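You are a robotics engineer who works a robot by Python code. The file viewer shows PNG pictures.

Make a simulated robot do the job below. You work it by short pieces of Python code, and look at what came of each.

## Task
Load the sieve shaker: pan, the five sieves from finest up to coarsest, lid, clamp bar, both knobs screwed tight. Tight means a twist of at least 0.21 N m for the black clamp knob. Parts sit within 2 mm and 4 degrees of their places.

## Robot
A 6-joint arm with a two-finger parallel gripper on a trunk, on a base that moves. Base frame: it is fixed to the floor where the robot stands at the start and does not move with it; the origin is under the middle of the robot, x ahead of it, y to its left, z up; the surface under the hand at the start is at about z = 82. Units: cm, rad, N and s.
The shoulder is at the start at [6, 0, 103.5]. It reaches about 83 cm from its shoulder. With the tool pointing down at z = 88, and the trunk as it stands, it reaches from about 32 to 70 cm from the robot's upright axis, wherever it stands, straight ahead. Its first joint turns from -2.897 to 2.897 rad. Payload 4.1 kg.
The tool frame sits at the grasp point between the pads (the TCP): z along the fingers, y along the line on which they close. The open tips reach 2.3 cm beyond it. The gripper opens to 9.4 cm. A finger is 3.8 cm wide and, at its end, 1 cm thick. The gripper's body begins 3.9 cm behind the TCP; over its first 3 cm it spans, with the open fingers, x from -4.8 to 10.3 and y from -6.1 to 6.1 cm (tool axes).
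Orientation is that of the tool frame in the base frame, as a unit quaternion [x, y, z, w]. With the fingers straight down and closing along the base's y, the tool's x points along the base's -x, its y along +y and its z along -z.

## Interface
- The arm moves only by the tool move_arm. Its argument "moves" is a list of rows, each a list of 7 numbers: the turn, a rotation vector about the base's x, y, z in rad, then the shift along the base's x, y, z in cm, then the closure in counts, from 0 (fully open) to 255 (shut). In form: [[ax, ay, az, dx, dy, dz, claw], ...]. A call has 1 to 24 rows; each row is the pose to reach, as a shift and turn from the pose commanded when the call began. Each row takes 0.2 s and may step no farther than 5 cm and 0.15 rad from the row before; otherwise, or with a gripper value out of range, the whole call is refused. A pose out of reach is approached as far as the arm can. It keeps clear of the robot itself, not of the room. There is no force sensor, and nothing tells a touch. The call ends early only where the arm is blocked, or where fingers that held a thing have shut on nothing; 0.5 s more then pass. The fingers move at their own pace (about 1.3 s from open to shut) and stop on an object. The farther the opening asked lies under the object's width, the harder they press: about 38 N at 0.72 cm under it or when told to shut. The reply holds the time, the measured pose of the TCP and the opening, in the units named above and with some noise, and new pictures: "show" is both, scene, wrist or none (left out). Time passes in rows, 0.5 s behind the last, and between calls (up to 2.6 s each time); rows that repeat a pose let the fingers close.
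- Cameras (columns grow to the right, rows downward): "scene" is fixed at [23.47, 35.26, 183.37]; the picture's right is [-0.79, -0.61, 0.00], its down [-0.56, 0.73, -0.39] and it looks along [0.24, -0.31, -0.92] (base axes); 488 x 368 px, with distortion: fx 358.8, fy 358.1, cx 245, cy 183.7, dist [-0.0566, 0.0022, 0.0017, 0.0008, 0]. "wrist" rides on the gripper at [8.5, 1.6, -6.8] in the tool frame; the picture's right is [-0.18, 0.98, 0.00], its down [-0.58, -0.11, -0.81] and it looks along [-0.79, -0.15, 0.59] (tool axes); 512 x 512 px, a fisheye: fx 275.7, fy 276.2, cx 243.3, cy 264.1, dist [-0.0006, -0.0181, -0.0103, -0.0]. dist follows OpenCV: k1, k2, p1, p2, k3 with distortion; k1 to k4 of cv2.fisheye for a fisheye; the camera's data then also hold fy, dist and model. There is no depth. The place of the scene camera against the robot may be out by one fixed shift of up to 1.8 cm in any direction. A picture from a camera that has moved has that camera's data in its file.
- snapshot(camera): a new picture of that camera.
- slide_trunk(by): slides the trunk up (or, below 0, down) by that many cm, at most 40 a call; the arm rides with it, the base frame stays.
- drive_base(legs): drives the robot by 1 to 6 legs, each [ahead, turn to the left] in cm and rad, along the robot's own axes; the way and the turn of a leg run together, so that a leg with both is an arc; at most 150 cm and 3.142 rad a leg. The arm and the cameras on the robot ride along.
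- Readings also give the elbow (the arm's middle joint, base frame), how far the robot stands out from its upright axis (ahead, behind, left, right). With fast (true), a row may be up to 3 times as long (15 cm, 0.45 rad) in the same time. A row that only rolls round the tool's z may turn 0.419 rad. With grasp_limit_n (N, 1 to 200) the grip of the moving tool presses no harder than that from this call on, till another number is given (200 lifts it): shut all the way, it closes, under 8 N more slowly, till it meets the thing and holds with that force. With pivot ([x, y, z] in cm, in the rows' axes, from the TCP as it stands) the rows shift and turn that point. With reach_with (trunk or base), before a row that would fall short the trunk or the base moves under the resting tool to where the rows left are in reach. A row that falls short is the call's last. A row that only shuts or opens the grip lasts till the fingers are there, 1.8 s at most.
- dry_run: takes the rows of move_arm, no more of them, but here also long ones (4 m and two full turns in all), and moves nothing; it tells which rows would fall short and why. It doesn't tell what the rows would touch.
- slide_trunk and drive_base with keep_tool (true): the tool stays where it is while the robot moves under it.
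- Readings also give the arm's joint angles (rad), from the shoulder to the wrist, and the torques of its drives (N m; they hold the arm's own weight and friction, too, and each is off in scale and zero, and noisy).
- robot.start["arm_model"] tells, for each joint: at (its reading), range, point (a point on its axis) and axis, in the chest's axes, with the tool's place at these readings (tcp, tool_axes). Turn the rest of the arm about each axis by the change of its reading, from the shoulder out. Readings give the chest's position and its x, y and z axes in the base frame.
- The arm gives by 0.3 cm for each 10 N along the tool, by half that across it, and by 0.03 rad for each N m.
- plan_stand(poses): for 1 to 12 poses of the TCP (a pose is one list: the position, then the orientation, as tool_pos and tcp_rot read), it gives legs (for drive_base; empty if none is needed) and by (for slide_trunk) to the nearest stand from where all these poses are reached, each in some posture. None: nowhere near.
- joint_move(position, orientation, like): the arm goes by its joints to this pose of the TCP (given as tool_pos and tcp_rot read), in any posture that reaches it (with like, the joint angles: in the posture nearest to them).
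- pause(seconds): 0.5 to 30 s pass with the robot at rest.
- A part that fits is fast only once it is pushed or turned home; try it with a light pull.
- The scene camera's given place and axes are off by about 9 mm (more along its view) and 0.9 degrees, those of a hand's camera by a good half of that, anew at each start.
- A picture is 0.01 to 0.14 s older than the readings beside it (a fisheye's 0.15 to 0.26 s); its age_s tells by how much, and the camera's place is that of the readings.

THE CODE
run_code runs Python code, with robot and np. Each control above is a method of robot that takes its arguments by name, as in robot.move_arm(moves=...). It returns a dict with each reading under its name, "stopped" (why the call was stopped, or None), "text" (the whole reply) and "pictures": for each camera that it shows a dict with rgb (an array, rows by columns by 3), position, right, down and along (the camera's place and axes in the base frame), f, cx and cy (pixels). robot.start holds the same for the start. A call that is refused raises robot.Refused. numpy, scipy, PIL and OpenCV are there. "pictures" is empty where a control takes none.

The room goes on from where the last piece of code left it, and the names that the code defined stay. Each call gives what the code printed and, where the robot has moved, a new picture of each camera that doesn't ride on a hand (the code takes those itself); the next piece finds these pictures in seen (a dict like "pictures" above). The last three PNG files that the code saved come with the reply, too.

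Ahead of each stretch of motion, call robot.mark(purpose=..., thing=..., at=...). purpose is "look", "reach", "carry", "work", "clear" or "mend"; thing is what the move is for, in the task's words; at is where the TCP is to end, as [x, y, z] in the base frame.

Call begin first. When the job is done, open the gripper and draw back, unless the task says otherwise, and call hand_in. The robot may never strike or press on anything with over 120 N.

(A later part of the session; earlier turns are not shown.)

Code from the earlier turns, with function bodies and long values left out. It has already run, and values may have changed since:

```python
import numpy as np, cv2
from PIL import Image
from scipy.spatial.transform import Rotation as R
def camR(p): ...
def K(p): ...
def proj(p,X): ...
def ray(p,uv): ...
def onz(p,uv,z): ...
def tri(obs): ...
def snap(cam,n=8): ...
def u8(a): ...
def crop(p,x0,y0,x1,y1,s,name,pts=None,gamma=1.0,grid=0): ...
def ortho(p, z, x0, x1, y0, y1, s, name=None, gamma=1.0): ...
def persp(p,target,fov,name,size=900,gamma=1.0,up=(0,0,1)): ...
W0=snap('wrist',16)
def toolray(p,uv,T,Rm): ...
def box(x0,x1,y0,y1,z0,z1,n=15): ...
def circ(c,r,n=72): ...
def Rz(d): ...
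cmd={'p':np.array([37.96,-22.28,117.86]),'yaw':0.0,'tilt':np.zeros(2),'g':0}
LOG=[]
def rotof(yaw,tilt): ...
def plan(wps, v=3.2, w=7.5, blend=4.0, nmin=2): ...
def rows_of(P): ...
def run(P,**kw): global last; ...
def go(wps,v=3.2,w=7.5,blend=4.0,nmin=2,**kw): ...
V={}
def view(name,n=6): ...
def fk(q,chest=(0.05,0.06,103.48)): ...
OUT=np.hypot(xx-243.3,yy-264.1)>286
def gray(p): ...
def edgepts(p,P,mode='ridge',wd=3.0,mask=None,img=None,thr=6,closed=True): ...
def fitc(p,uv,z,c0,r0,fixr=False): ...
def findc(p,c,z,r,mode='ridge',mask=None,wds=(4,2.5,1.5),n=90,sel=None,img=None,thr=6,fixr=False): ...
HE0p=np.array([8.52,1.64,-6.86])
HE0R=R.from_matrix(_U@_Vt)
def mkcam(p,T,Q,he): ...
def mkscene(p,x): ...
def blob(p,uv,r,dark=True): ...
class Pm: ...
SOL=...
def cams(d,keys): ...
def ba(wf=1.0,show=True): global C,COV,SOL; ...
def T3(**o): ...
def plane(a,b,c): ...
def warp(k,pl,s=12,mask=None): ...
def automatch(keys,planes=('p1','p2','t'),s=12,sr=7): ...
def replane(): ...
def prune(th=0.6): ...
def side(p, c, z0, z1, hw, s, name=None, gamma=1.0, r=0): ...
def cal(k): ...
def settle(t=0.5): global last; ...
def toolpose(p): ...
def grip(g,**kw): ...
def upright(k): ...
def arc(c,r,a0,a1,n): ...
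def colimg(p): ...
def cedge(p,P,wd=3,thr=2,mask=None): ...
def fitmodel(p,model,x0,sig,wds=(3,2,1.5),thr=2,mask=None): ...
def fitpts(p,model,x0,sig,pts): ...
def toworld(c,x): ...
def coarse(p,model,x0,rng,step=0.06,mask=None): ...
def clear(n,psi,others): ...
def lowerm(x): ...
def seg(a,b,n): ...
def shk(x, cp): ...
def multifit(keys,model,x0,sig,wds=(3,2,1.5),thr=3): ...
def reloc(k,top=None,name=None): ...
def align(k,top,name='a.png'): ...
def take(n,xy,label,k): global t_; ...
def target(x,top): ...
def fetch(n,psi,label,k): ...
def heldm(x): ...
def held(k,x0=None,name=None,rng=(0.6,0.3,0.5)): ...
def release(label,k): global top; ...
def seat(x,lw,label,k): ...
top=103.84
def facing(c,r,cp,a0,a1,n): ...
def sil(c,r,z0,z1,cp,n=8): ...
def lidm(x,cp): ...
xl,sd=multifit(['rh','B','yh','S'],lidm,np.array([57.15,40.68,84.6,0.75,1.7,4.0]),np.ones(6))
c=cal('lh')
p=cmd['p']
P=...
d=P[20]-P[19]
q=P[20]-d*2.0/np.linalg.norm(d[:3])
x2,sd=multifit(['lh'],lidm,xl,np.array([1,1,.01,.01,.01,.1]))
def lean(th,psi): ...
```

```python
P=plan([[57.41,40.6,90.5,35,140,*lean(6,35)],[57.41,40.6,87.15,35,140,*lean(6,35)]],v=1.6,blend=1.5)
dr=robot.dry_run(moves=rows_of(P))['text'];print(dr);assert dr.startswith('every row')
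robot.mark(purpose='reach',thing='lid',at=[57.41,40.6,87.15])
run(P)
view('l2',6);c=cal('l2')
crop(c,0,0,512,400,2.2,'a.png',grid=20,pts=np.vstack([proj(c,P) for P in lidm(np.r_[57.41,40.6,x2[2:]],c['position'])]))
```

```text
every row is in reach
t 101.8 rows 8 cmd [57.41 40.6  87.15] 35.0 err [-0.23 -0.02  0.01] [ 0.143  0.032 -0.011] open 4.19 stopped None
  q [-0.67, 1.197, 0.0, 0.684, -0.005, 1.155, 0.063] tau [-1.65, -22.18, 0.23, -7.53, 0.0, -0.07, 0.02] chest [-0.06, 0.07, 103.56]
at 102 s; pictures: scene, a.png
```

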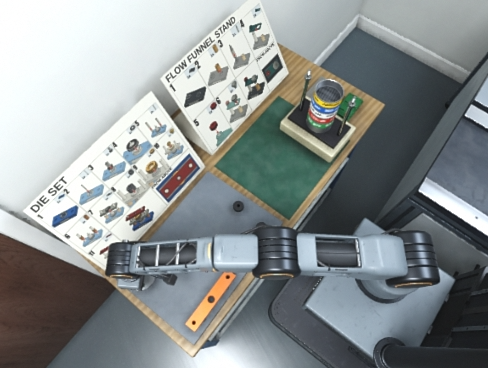

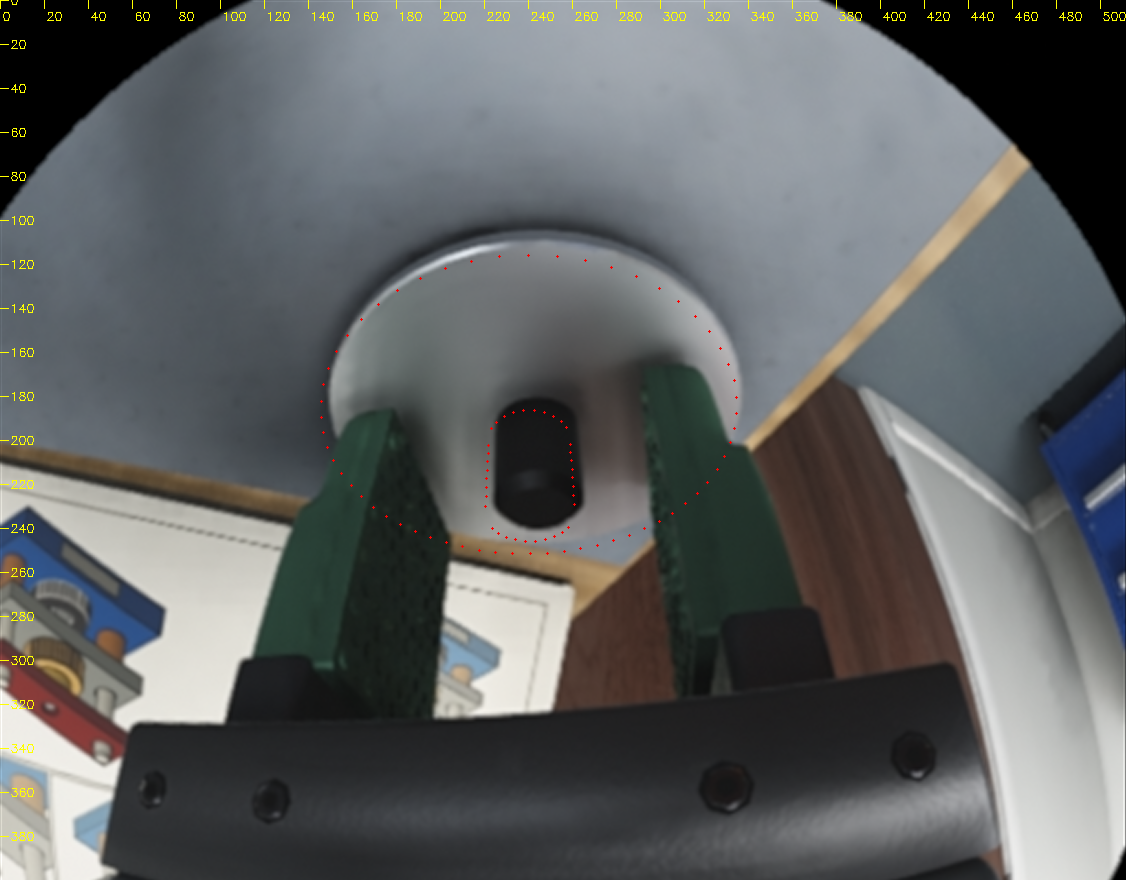

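```python
def view(name,n=6):
    p=snap('wrist',n);p['T']=np.array(last['tool_pos']);p['Q']=R.from_quat(last['tcp_rot']);p['cmd']=dict(cmd);p['q']=last['joint angles'];p['open']=last['opening'];p['chest']=last['chest position']
    V[name]=p;return p
def _tp(p):
    f,Qf=fk(p['q'],p.get('chest',(0.05,0.06,103.48)));Qc=R.from_matrix(camR(p))*HE0R.inv()
    Q=R.concatenate([Qf,Qc,p['Q']]).mean([1,1,0.7]);Tc=p['position']-Q.apply(HE0p)
    return (f+Tc+p['T'])/3,Q
def fmask(k,extra=0.15):
    ct=mkcam(V[k],np.zeros(3),R.identity(),SOL['he']);o=V[k]['open']/2;m=np.zeros((512,512),np.uint8)
    for sg in(-1,1):
        for b in(box(-1.9-extra,1.9+extra,sg*(o-extra*0.3),sg*(o+1.0+extra),-4,2.3+extra,6),box(-1.9-extra,1.9+extra,sg*o,sg*(o+1.4+extra),-4,0.4,6)):
            cv2.fillConvexPoly(m,cv2.convexHull(np.round(proj(ct,b)).astype(np.int32)),1)
    cv2.fillPoly(m,[np.array([(38,326),(250,321),(440,298),(462,400),(462,511),(38,511)])],1);m[OUT]=1;V[k]['mask']=m;return m
grip(255)
view('lg',8);c=cal('lg');fmask('lg')
x3,sd=multifit(['lg'],lidm,np.r_[57.41,40.6,x2[2:]],np.array([1,1,1,.01,.01,.01]),wds=(5,4,3,2,1.5));print(x3,sd,c['TT'])
crop(c,100,70,400,330,3.5,'a.png',grid=20,pts=np.vstack([proj(c,P) for P in lidm(x3,c['position'])]),gamma=0.7)
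```

```text
t 103.5 rows 1 cmd [57.41 40.6  87.15] 35.0 err [-0.25  0.01  0.02] [-0.077 -0.031 -0.057] open 1.5 stopped None
  q [-0.67, 1.199, 0.0, 0.681, -0.007, 1.159, 0.063] tau [-1.58, -22.5, 0.3, -8.26, 0.06, -0.18, -0.07] chest [-0.05, 0.07, 103.56]
[57.27  40.589 84.541  0.761  1.933  3.982] 0.28697655655207543 [57.255 40.621 87.182]
at 104 s; pictures: scene, a.png
```

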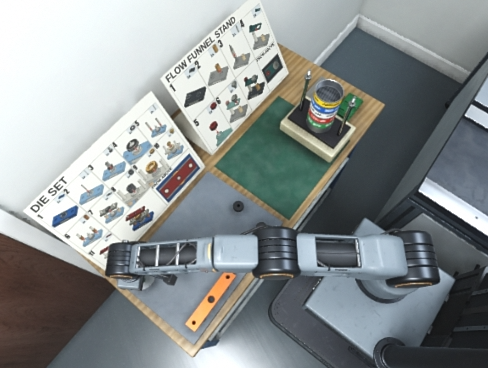

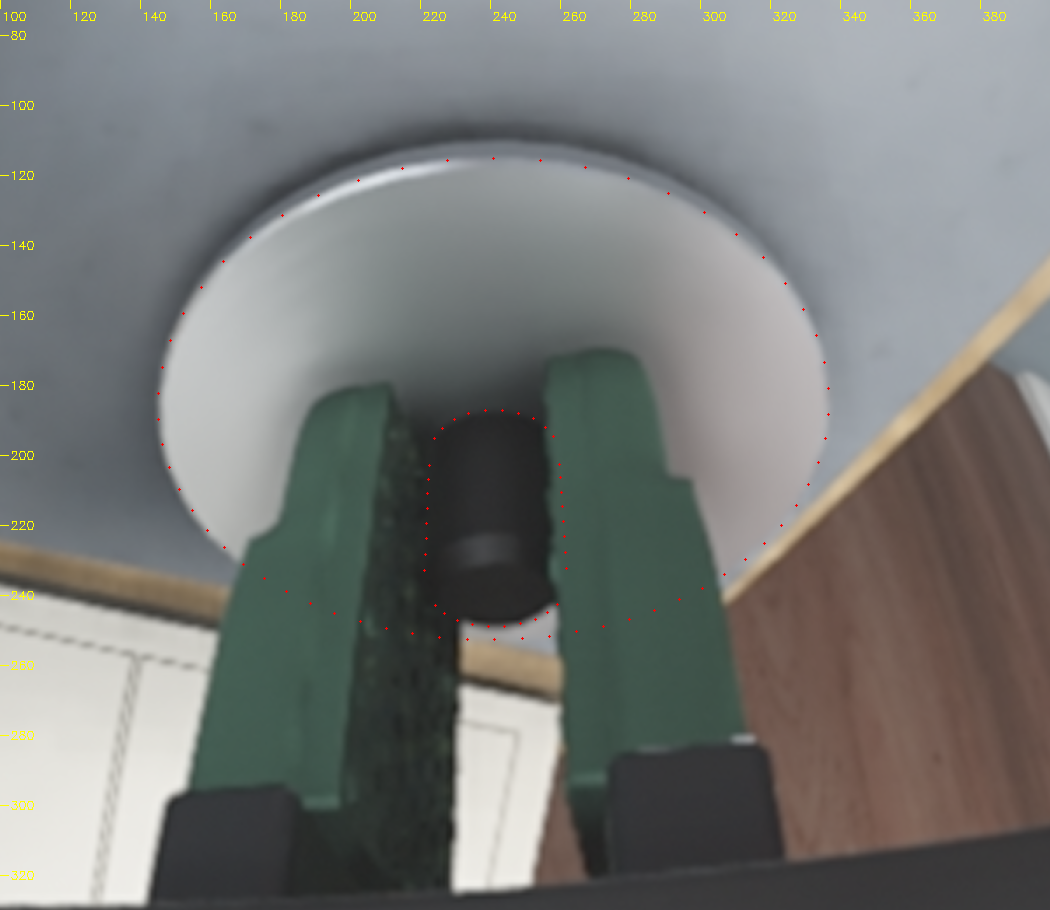

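```python
c=C['lg'];LIDp=c['QQ'].inv().apply(x3[:3]-c['TT']);LIDR=c['QQ'].inv();print(LIDp)
robot.mark(purpose='carry',thing='lid',at=[45.4,-28.05,106.9])
wp=[[56.4,39.7,94,35,255,*lean(6,35)],[51,12,104,0,255,*lean(6,0)],[46,-14,112,-32,255,*lean(6,-32)],[45.42,-28.08,112,-40,255,*lean(6,-40)],[45.42,-28.08,108.9,-40,255,*lean(6,-40)]]
P=plan(wp,3.9,7.5,[3.5,8,7,3]);print(len(P))
dr=robot.dry_run(moves=rows_of(P))['text'];print(dr);assert dr.startswith('every row')
run(P);settle();view('la',8);m=fmask('la');c=cal('la')
cv2.fillConvexPoly(m,cv2.convexHull(np.round(proj(c,circ(c['TT']+c['QQ'].apply(LIDp),4.3))).astype(np.int32)),1)
c=reloc('la',top);lw_=c['TT']+c['QQ'].apply(LIDp);print(lw_)
crop(c,0,0,512,400,2.2,'a.png',grid=20,pts=np.vstack([proj(c,P) for P in lidm(np.r_[lw_,x3[3:]],c['position'])]+[proj(c,facing((45.33,-27.98,top),r,c['position'],-50,50,20)) for r in(3.8,4)]),gamma=0.8)
```

```text
[ 0.281 -0.034  2.627]
23
every row is in reach
t 108.6 rows 23 cmd [ 45.42 -28.08 108.9 ] -40.0 err [-0.18  0.05 -0.21] [-0.011  0.03   0.189] open 1.49 stopped None
  q [0.616, 0.311, 0.0, 1.539, -0.009, 1.189, 0.084] tau [-0.61, -14.5, 0.11, -8.88, -0.01, -0.11, -0.1] chest [-0.04, 0.06, 103.56]
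t 109.1 err [-0.2   0.01 -0.2 ] fk [-0.098  0.152 -0.218] open 1.49 tau [-0.97, -14.7, -0.12, -8.52, -0.03, -0.17, -0.05]
reloc la [0.038 0.06  0.098] [ 0.045 -0.001 -0.03 ] 109 0.18 TT-cmd [-0.174  0.178 -0.072]
[ 45.219 -27.92  106.186]
at 109 s; pictures: scene, a.png
```

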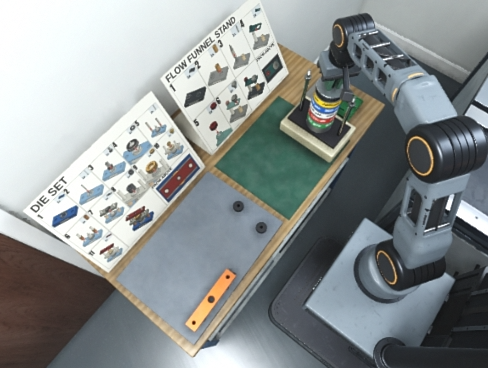

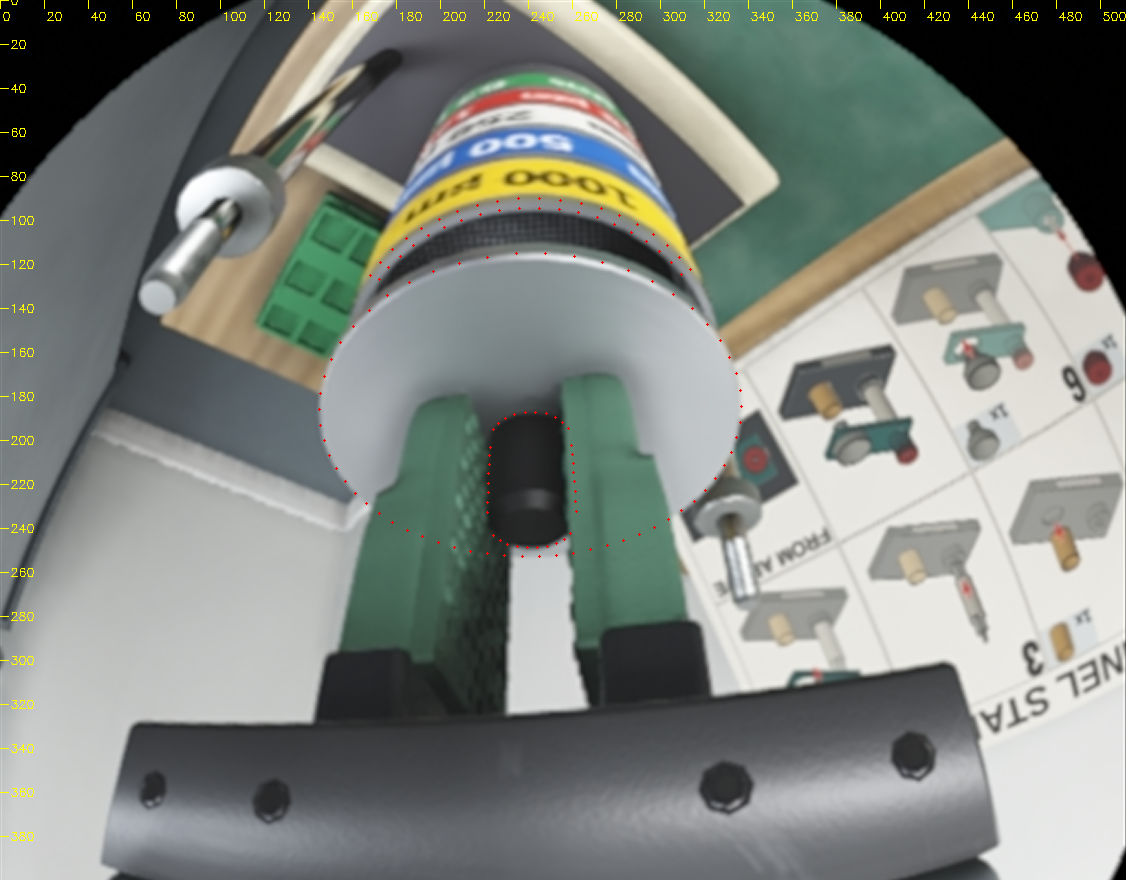

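```python
go([[45.51,-28.11,108.0,-40],[45.51,-28.11,106.82,-40]],v=0.6,blend=0.4)
def lidcheck(k):
    view(k,8);m=fmask(k);c=cal(k);m0=m.copy()
    cv2.fillConvexPoly(m,cv2.convexHull(np.round(proj(c,circ(c['TT']+c['QQ'].apply(LIDp),4.3))).astype(np.int32)),1)
    c=reloc(k,top);V[k]['mask']=m0;lw_=c['TT']+c['QQ'].apply(LIDp)
    x,sd=multifit([k],lidm,np.r_[lw_,x3[3:]],np.array([1,1,1,.01,.01,.001]),wds=(3,2,1.5));print('pred',lw_,'fit',x,sd)
    crop(c,0,0,512,400,2.2,'a.png',grid=20,pts=np.vstack([proj(c,P) for P in lidm(x,c['position'])]),gamma=0.8);return x
x=lidcheck('ls')
```

```text
t 110.5 rows 6 cmd [ 45.51 -28.11 106.82] -40.0 err [-0.06  0.11  0.07] [-0.011  0.03   0.189] open 1.49 stopped None
  q [0.614, 0.328, 0.0, 1.571, -0.009, 1.14, 0.086] tau [-0.73, -12.37, 0.33, -6.2, 0.11, -0.25, -0.12] chest [-0.07, 0.07, 103.57]
reloc ls [0.013 0.005 0.066] [ 0.038  0.001 -0.074] 110 0.16 TT-cmd [-0.112  0.201  0.166]
pred [ 45.372 -27.928 104.345] fit [ 45.359 -27.912 104.373   0.754   1.931   3.982] 0.15073714951702397
at 111 s; pictures: scene, a.png
```

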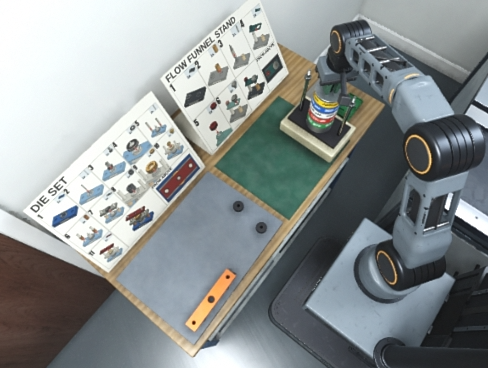

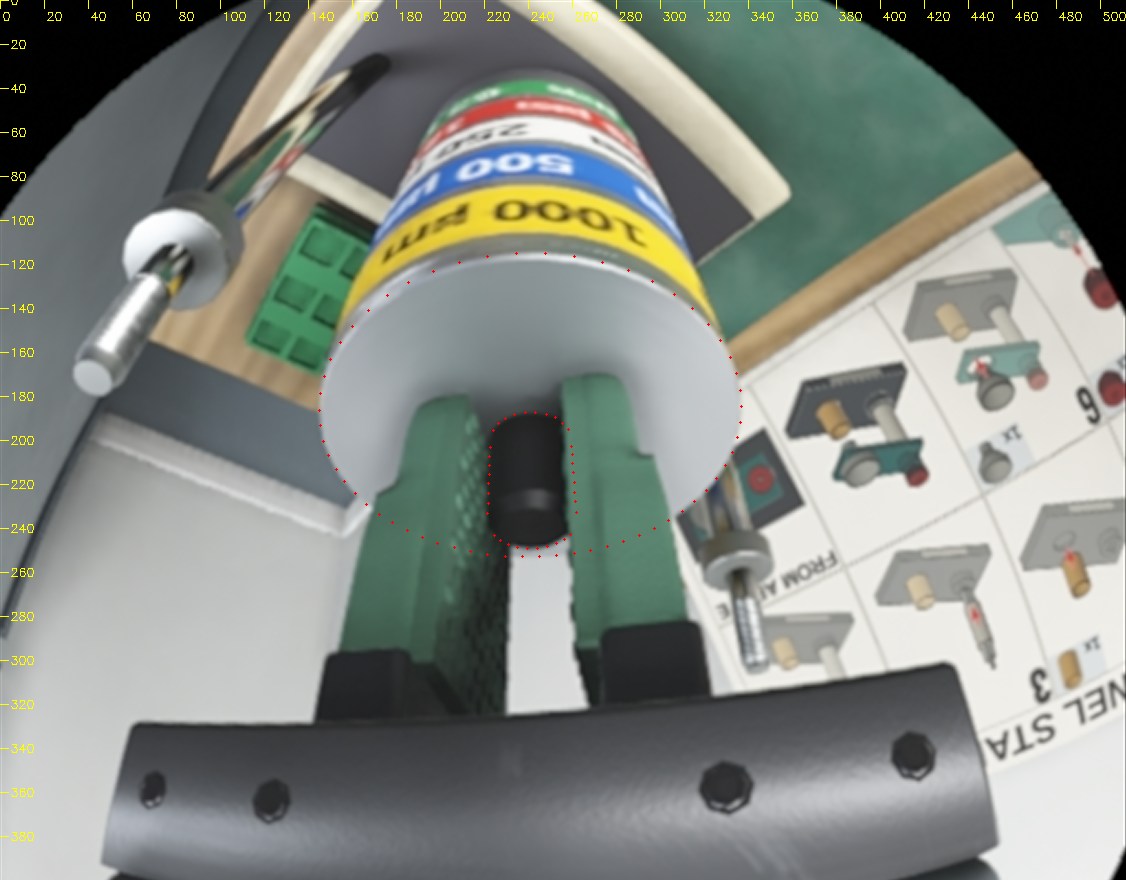

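```python
RN=np.array([38.21,-27.83]);RF=np.array([52.59,-28.22])
Image.fromarray(np.vstack([np.hstack([side(C[k],q,102.5,108.5,1.7,85,gamma=0.9) for k in ('la','ls','ya','0')]) for q in(RN,RF)])).save('a.png')
```

```text
at 111 s; pictures: a.png
```

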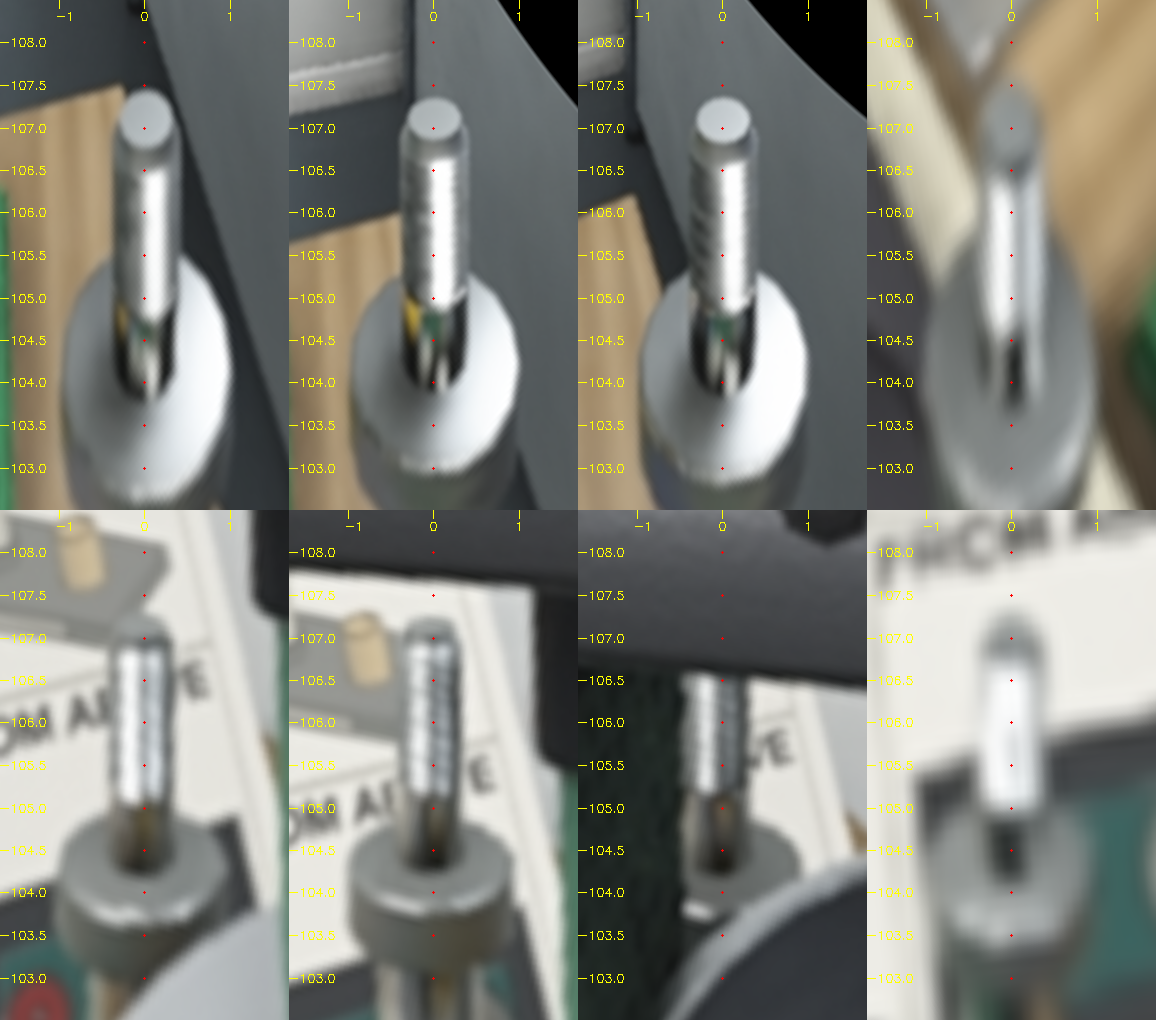

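```python
go([[45.54,-28.2,106.86,-40]],v=0.3)
robot.mark(purpose='clear',thing='lid',at=[45.5,-28.2,113])
grip(90)
x=lidcheck('lo')
bc=SOL['X']['b2'];print(SOL['X']['b1'],bc,SOL['X']['b3'])
SS=snap('scene',12);V['S2']=SS;C['S2']=mkscene(SS,SOL['sc'])
Image.fromarray(np.vstack([ortho(C[k],85.36,35.3,41,22,45,46,gamma=0.8) for k in('A','B','S2','F')])).save('b.png')
```

```text
t 111.2 rows 2 cmd [ 45.54 -28.2  106.86] -40.0 err [-0.1   0.19  0.03] [-0.011  0.03   0.189] open 1.49 stopped None
  q [0.616, 0.328, 0.0, 1.573, -0.009, 1.14, 0.086] tau [-0.29, -13.7, 0.21, -6.86, -0.19, -0.12, -0.07] chest [-0.05, 0.07, 103.56]
t 112.4 rows 1 cmd [ 45.54 -28.2  106.86] -40.0 err [-0.33  0.12  0.03] [0.249 0.057 0.091] open 6.04 stopped None
  q [0.618, 0.33, 0.0, 1.569, -0.009, 1.141, 0.082] tau [-1.36, -11.41, 0.43, -5.96, 0.03, -0.22, -0.06] chest [-0.08, 0.07, 103.56]
reloc lo [0.085 0.057 0.06 ] [ 0.054  0.009 -0.026] 109 0.19 TT-cmd [-0.219  0.197  0.124]
pred [ 45.29  -28.018 104.343] fit [ 45.401 -27.803 104.393   0.77    1.895   3.982] 0.25322999844101485
[38.305 26.227 85.371] [38.073 33.418 85.341] [37.827 40.627 85.367]
at 112 s; pictures: scene, a.png, b.png
```

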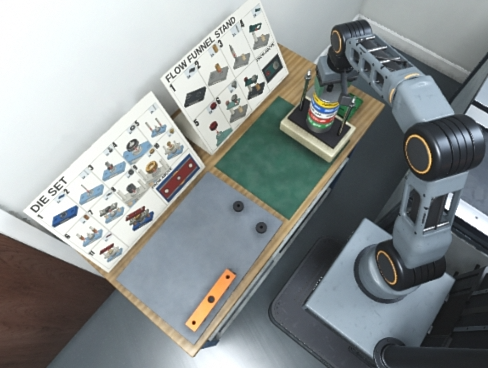

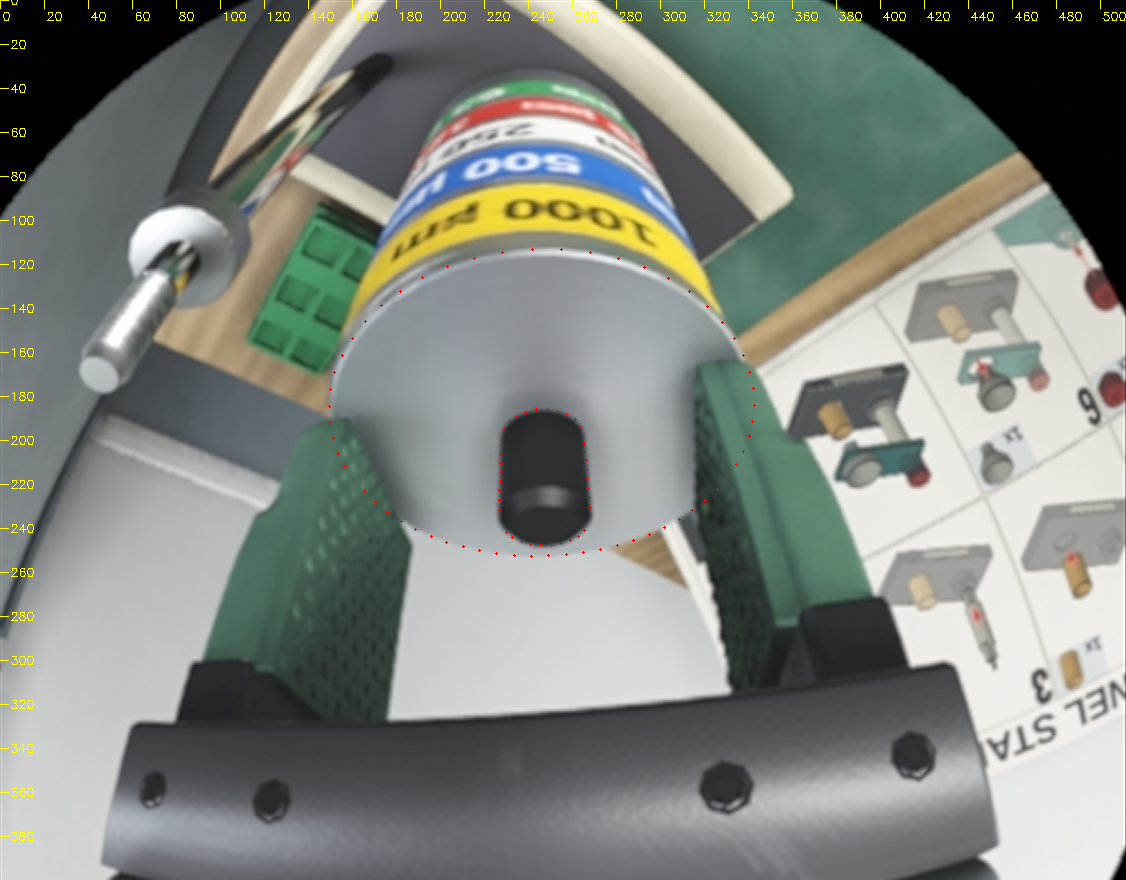

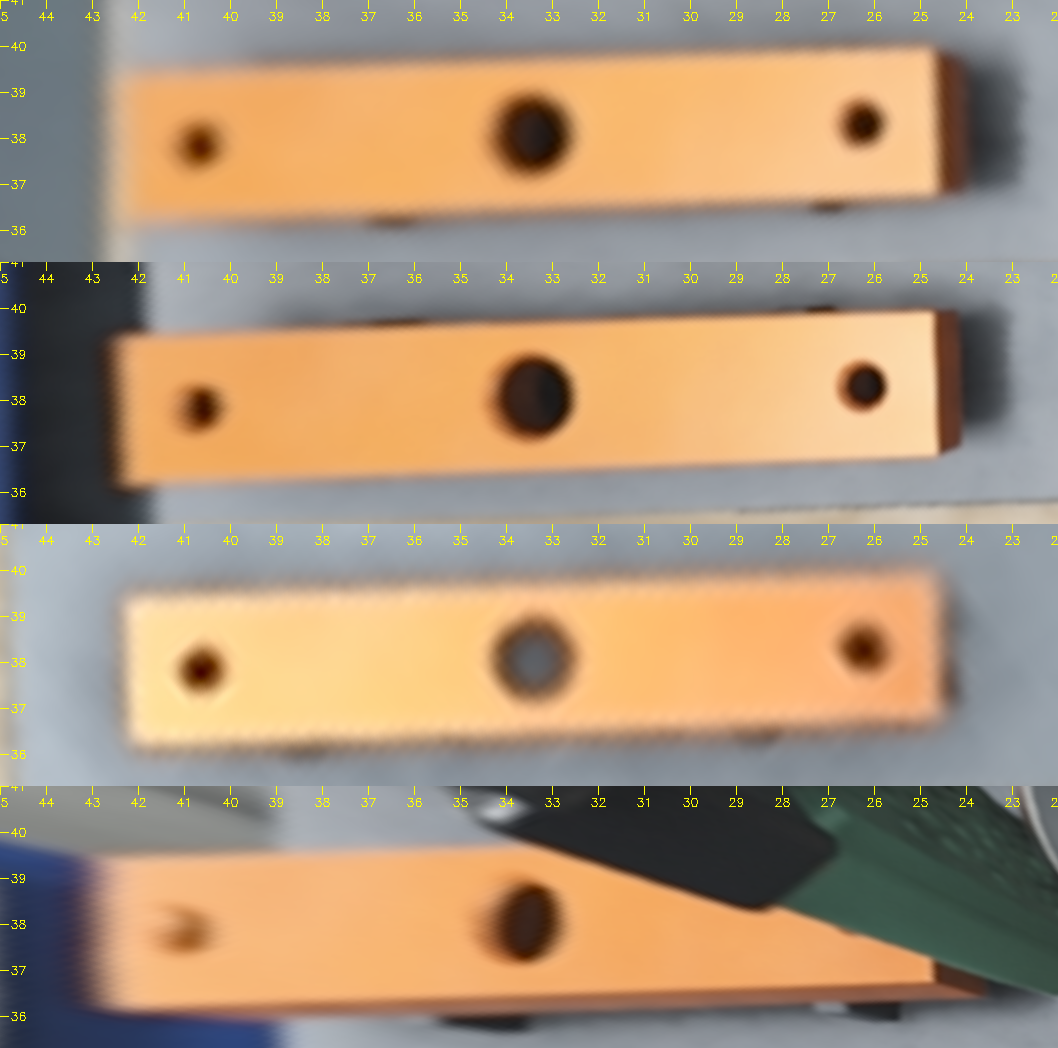

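```python
def layers(k,show=True):
    c=C[k];out=[]
    for i,n in enumerate(['green','red','grey','blue','yellow']):
        z=88.24+2.6*(i+2)
        mod=lambda x:[facing((x[0],x[1],z-0.3),4.0,c['position'],-58,58,40),facing((x[0],x[1],z-2.3),4.0,c['position'],-58,58,40)]
        x,e,sd=fitmodel(c,mod,np.array([45.42,-27.97]),np.ones(2),wds=(1.6,1.3,1.0) if i<3 else (3,2,1.3),mask=V[k].get('mask0'))
        out.append(x-[45.405,-28.03])
    print(k,' | '.join(str(np.round(o,2)) for o in out));return out
for k in('yo','la','ls','lo'):layers(k)
Image.fromarray(np.hstack([side(C[k],(45.405,-28.03),88,106,4.5,42,r=4.0,gamma=0.8) for k in('la','ls','lo')])).save('a.png')
```

```text
yo [0.07 0.16] | [ 0.03 -0.  ] | [0.02 0.07] | [-0.05  0.04] | [-0.06  0.04]
la [0.08 0.15] | [ 0.09 -0.01] | [0.03 0.07] | [-0.08  0.15] | [-0.07  0.05]
ls [0.08 0.16] | [ 0.11 -0.01] | [0.03 0.07] | [-0.07  0.18] | [-0.06  0.04]
lo [0.09 0.16] | [ 0.04 -0.02] | [0.03 0.07] | [-0.06  0.19] | [-0.02  0.08]
at 112 s; pictures: a.png
```

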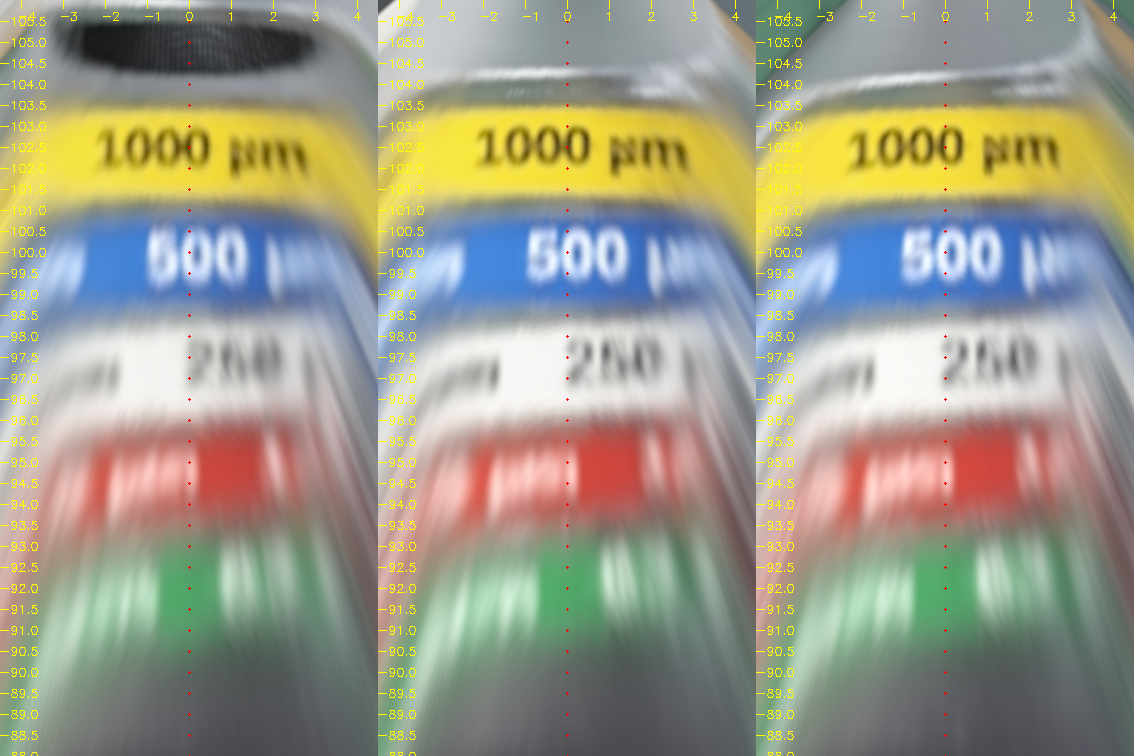

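```python
for k in('P','ra','ro','ea','eo','ba','bo'):layers(k)
robot.mark(purpose='mend',thing='lid',at=[45.43,-28.0,107.3])
go([[45.52,-28.17,107.3,-40,150],[45.47,-28.09,107.3,-40,190]],v=0.5,blend=0.1)
grip(255)
x=lidcheck('lm');print('off',x[:2]-[45.41,-28.03])
```

```text
P [0.03 0.15] | [0.02 0.08] | [-0.    0.03] | [0.01 0.11] | [0.02 0.17]
ra [-0.    0.12] | [ 0.05 -0.01] | [-0.01  0.05] | [-0.01  0.05] | [-0.02  0.12]
ro [0.01 0.11] | [0.05 0.06] | [0.07 0.04] | [0.   0.01] | [0.04 0.05]
ea [-0.01  0.08] | [0.03 0.05] | [-0.01  0.1 ] | [-0.05  0.02] | [0.   0.07]
eo [-0.02  0.08] | [0.04 0.06] | [0.05 0.06] | [ 0.03 -0.02] | [0.03 0.05]
ba [0.06 0.16] | [0.02 0.03] | [0.05 0.06] | [-0.04  0.2 ] | [-0.03  0.11]
bo [0.04 0.13] | [0.   0.04] | [0.02 0.08] | [0.02 0.04] | [0.11 0.03]
t 114.4 rows 4 cmd [ 45.47 -28.09 107.3 ] -40.0 err [-0.2   0.19 -0.14] [-0.08   0.176  0.182] open 2.54 stopped None
  q [0.616, 0.321, 0.0, 1.571, -0.01, 1.147, 0.086] tau [-1.14, -14.04, -0.11, -8.02, -0.02, -0.16, -0.01] chest [-0.05, 0.06, 103.56]
t 115.6 rows 1 cmd [ 45.47 -28.09 107.3 ] -40.0 err [-0.2   0.21 -0.13] [-0.08   0.176  0.182] open 1.5 stopped None
  q [0.614, 0.321, 0.0, 1.571, -0.01, 1.147, 0.086] tau [-1.21, -14.11, 0.59, -7.83, 0.01, -0.17, -0.03] chest [-0.05, 0.06, 103.56]
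reloc lm [0.038 0.026 0.092] [ 0.037 -0.009 -0.051] 111 0.23 TT-cmd [-0.18   0.251  0.011]
pred [ 45.26  -27.861 104.669] fit [ 45.327 -27.909 104.375   0.755   1.932   3.982] 0.16660673142005322
off [-0.083  0.121]
at 116 s; pictures: scene, a.png
```

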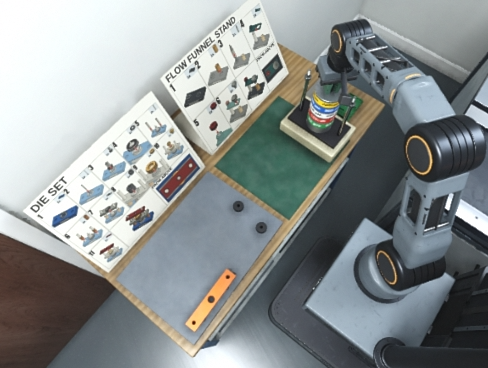

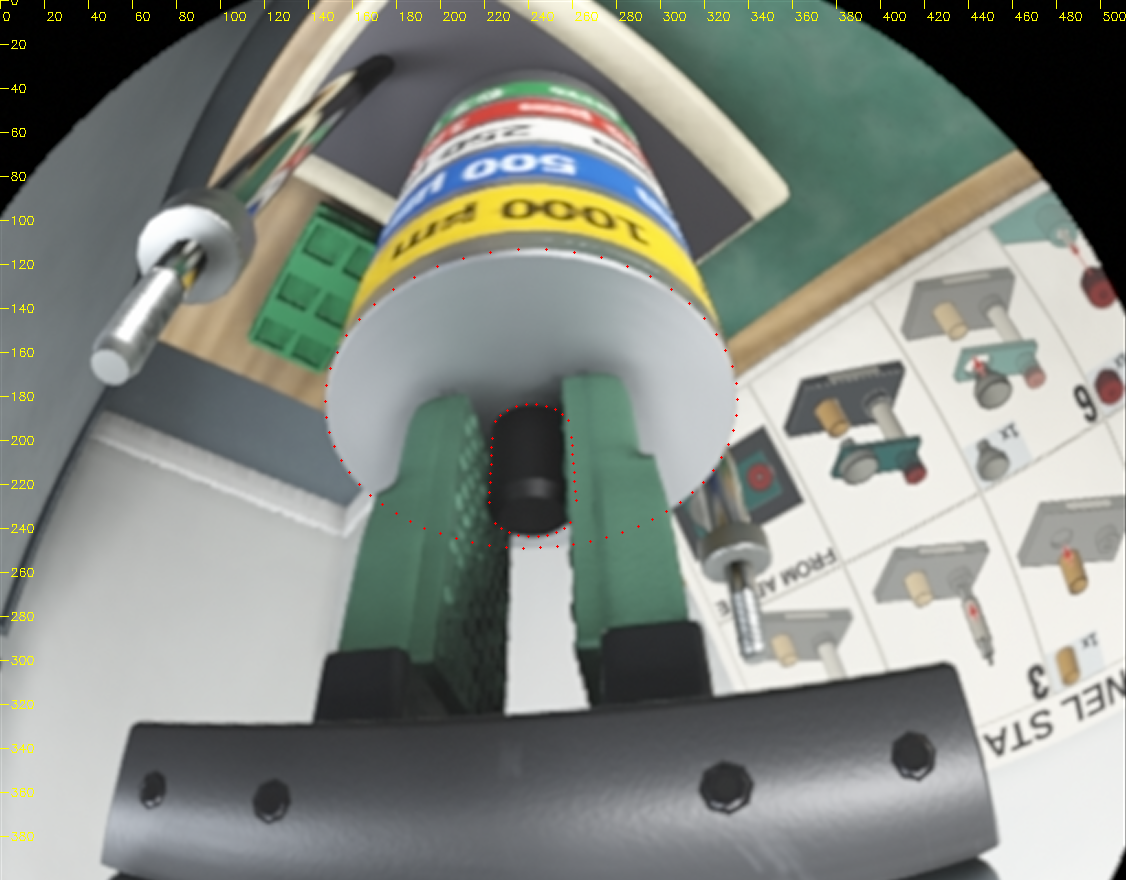

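```python
c=C['lm'];LIDp=c['QQ'].inv().apply(x[:3]-c['TT'])
go([[45.54,-28.18,107.3,-40]],v=0.3)
x=lidcheck('ln');o=x[:2]-[45.41,-28.03];print('off',o,'by readings',V['ln']['tp'][0]-V['lm']['tp'][0])
if np.linalg.norm(o)<0.1:
    robot.mark(purpose='clear',thing='lid',at=[45.5,-28.2,113])
    grip(90);x=lidcheck('lp');print('off',x[:2]-[45.41,-28.03]);layers('lp')
```

```text
t 116.1 rows 2 cmd [ 45.54 -28.18 107.3 ] -40.0 err [-0.14  0.02 -0.11] [-0.08   0.176  0.182] open 1.5 stopped None
  q [0.616, 0.323, 0.0, 1.567, -0.01, 1.148, 0.084] tau [-0.84, -14.26, 0.12, -7.95, -0.02, -0.18, -0.05] chest [-0.05, 0.06, 103.56]
reloc ln [-0.002  0.178  0.063] [ 0.051 -0.003 -0.063] 111 0.2 TT-cmd [-0.25  0.34  0.01]
pred [ 45.328 -27.911 104.374] fit [ 45.328 -27.913 104.372   0.754   1.932   3.982] 0.14797035453387233
off [-0.082  0.117] by readings [ 0.04  -0.153  0.028]
at 116 s; pictures: scene, a.png
```

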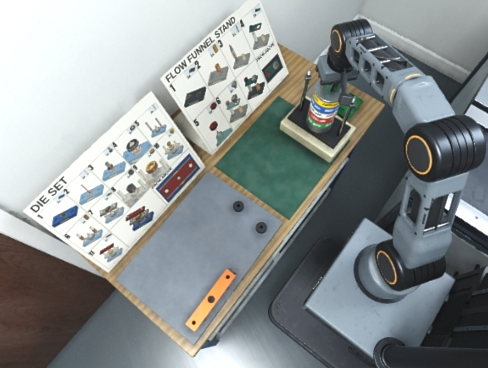

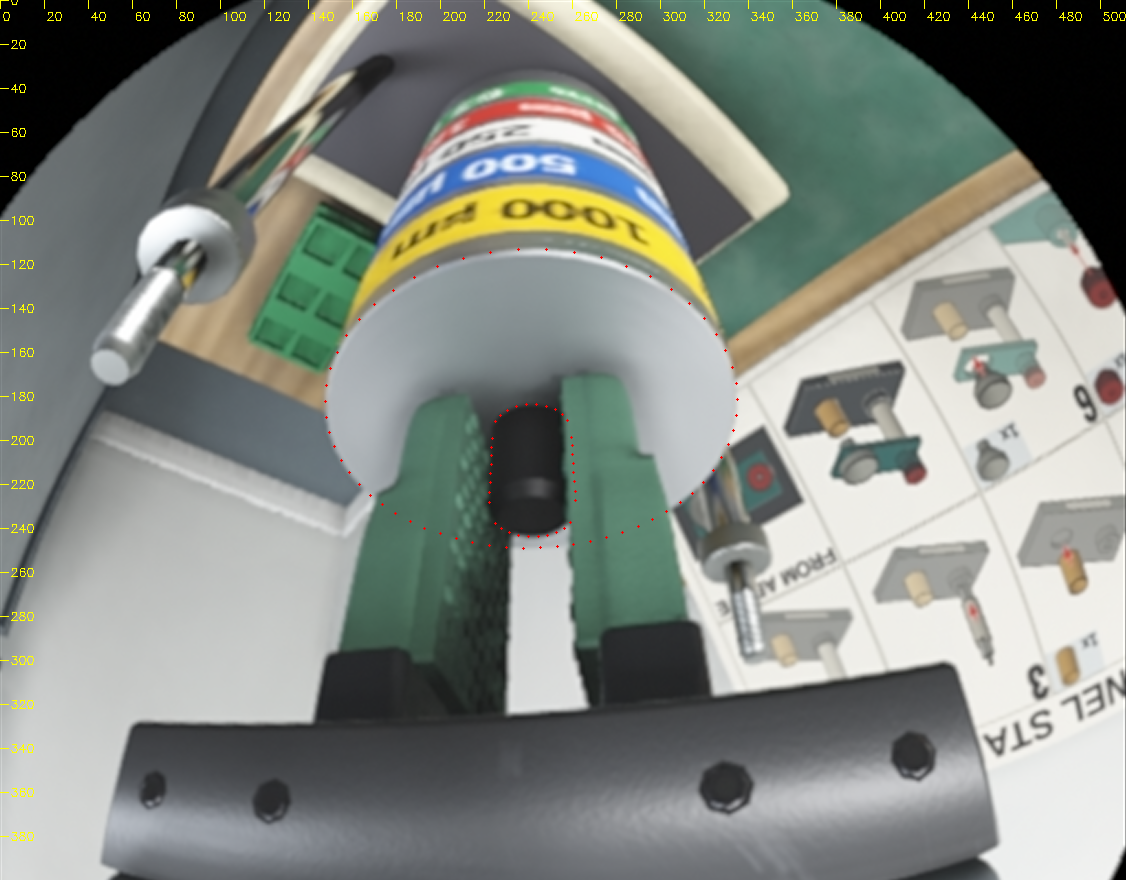

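```python
robot.mark(purpose='clear',thing='lid',at=[45.5,-28.2,113])
grip(90);x=lidcheck('lp');print('off',x[:2]-[45.41,-28.03]);layers('lp');LIDW=x.copy()
for n,psi in(('a',-88.1),('b',91.9)):
    P=plan([[45.5,-28.2,113,-40,90,0,0],[44,-12,112,-40+(psi+40)*.2],[38.1,33.4,97,psi],[38.1,33.4,86,psi]],4.2,8,[3,8,4]);print(psi,len(P),robot.dry_run(moves=rows_of(P[-24:]))['text'])
```

```text
t 117.3 rows 1 cmd [ 45.54 -28.18 107.3 ] -40.0 err [-0.27  0.02 -0.02] [0.028 0.137 0.187] open 6.07 stopped None
  q [0.618, 0.325, 0.0, 1.566, -0.009, 1.148, 0.082] tau [-1.09, -14.51, -0.32, -7.93, -0.03, -0.2, 0.0] chest [-0.05, 0.06, 103.56]
reloc lp [0.039 0.094 0.055] [ 0.045 -0.011 -0.042] 109 0.2 TT-cmd [-0.207  0.179 -0.005]
pred [ 45.37  -28.067 104.359] fit [ 45.355 -28.082 104.386   0.769   1.9     3.982] 0.29991849635079676
off [-0.055 -0.052]
lp [0.07 0.14] | [ 0.1  -0.01] | [0.03 0.08] | [-0.06  0.18] | [-0.02 -0.02]
-88.1 21 every row is in reach
91.9 23 every row is in reach
at 117 s; pictures: scene, a.png
```

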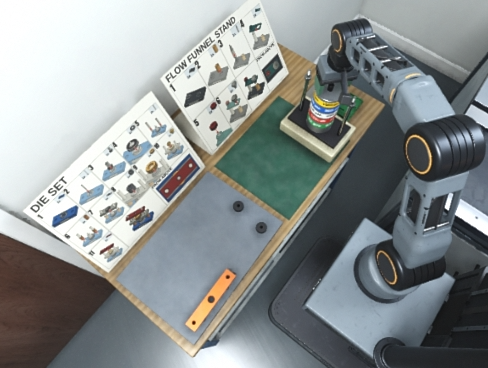

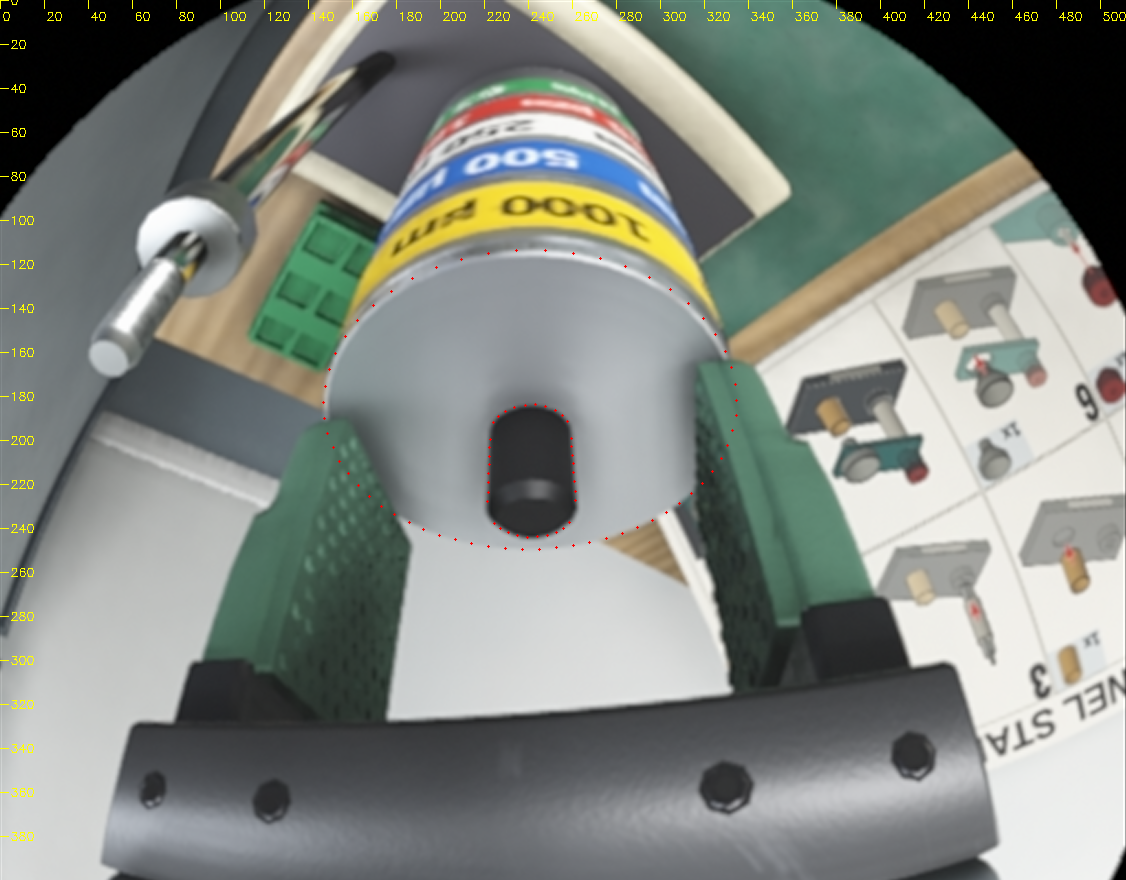

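```python
ct=mkcam(W0,np.zeros(3),R.identity(),SOL['he']);a,zt,zb=SOL['fg'];rowsI=[];ORG={}
for k in('bh','lp','lh','lg'):
    o=V[k]['open']/2;row=[]
    for j,X in enumerate([(a,-o,zt),(a,o,zt),(a,-o,zb),(a,o,zb),(-a,-o,zt)]):
        uv=proj(ct,X)[0];ORG[k,j]=uv
        row.append(crop(V[k],uv[0]-12,uv[1]-12,uv[0]+12.01,uv[1]+12.01,10,'a.png',pts=[uv],gamma=0.55))
    rowsI.append(np.hstack(row))
Image.fromarray(np.vstack(rowsI)).save('a.png')
```

```text
at 117 s; pictures: a.png
```

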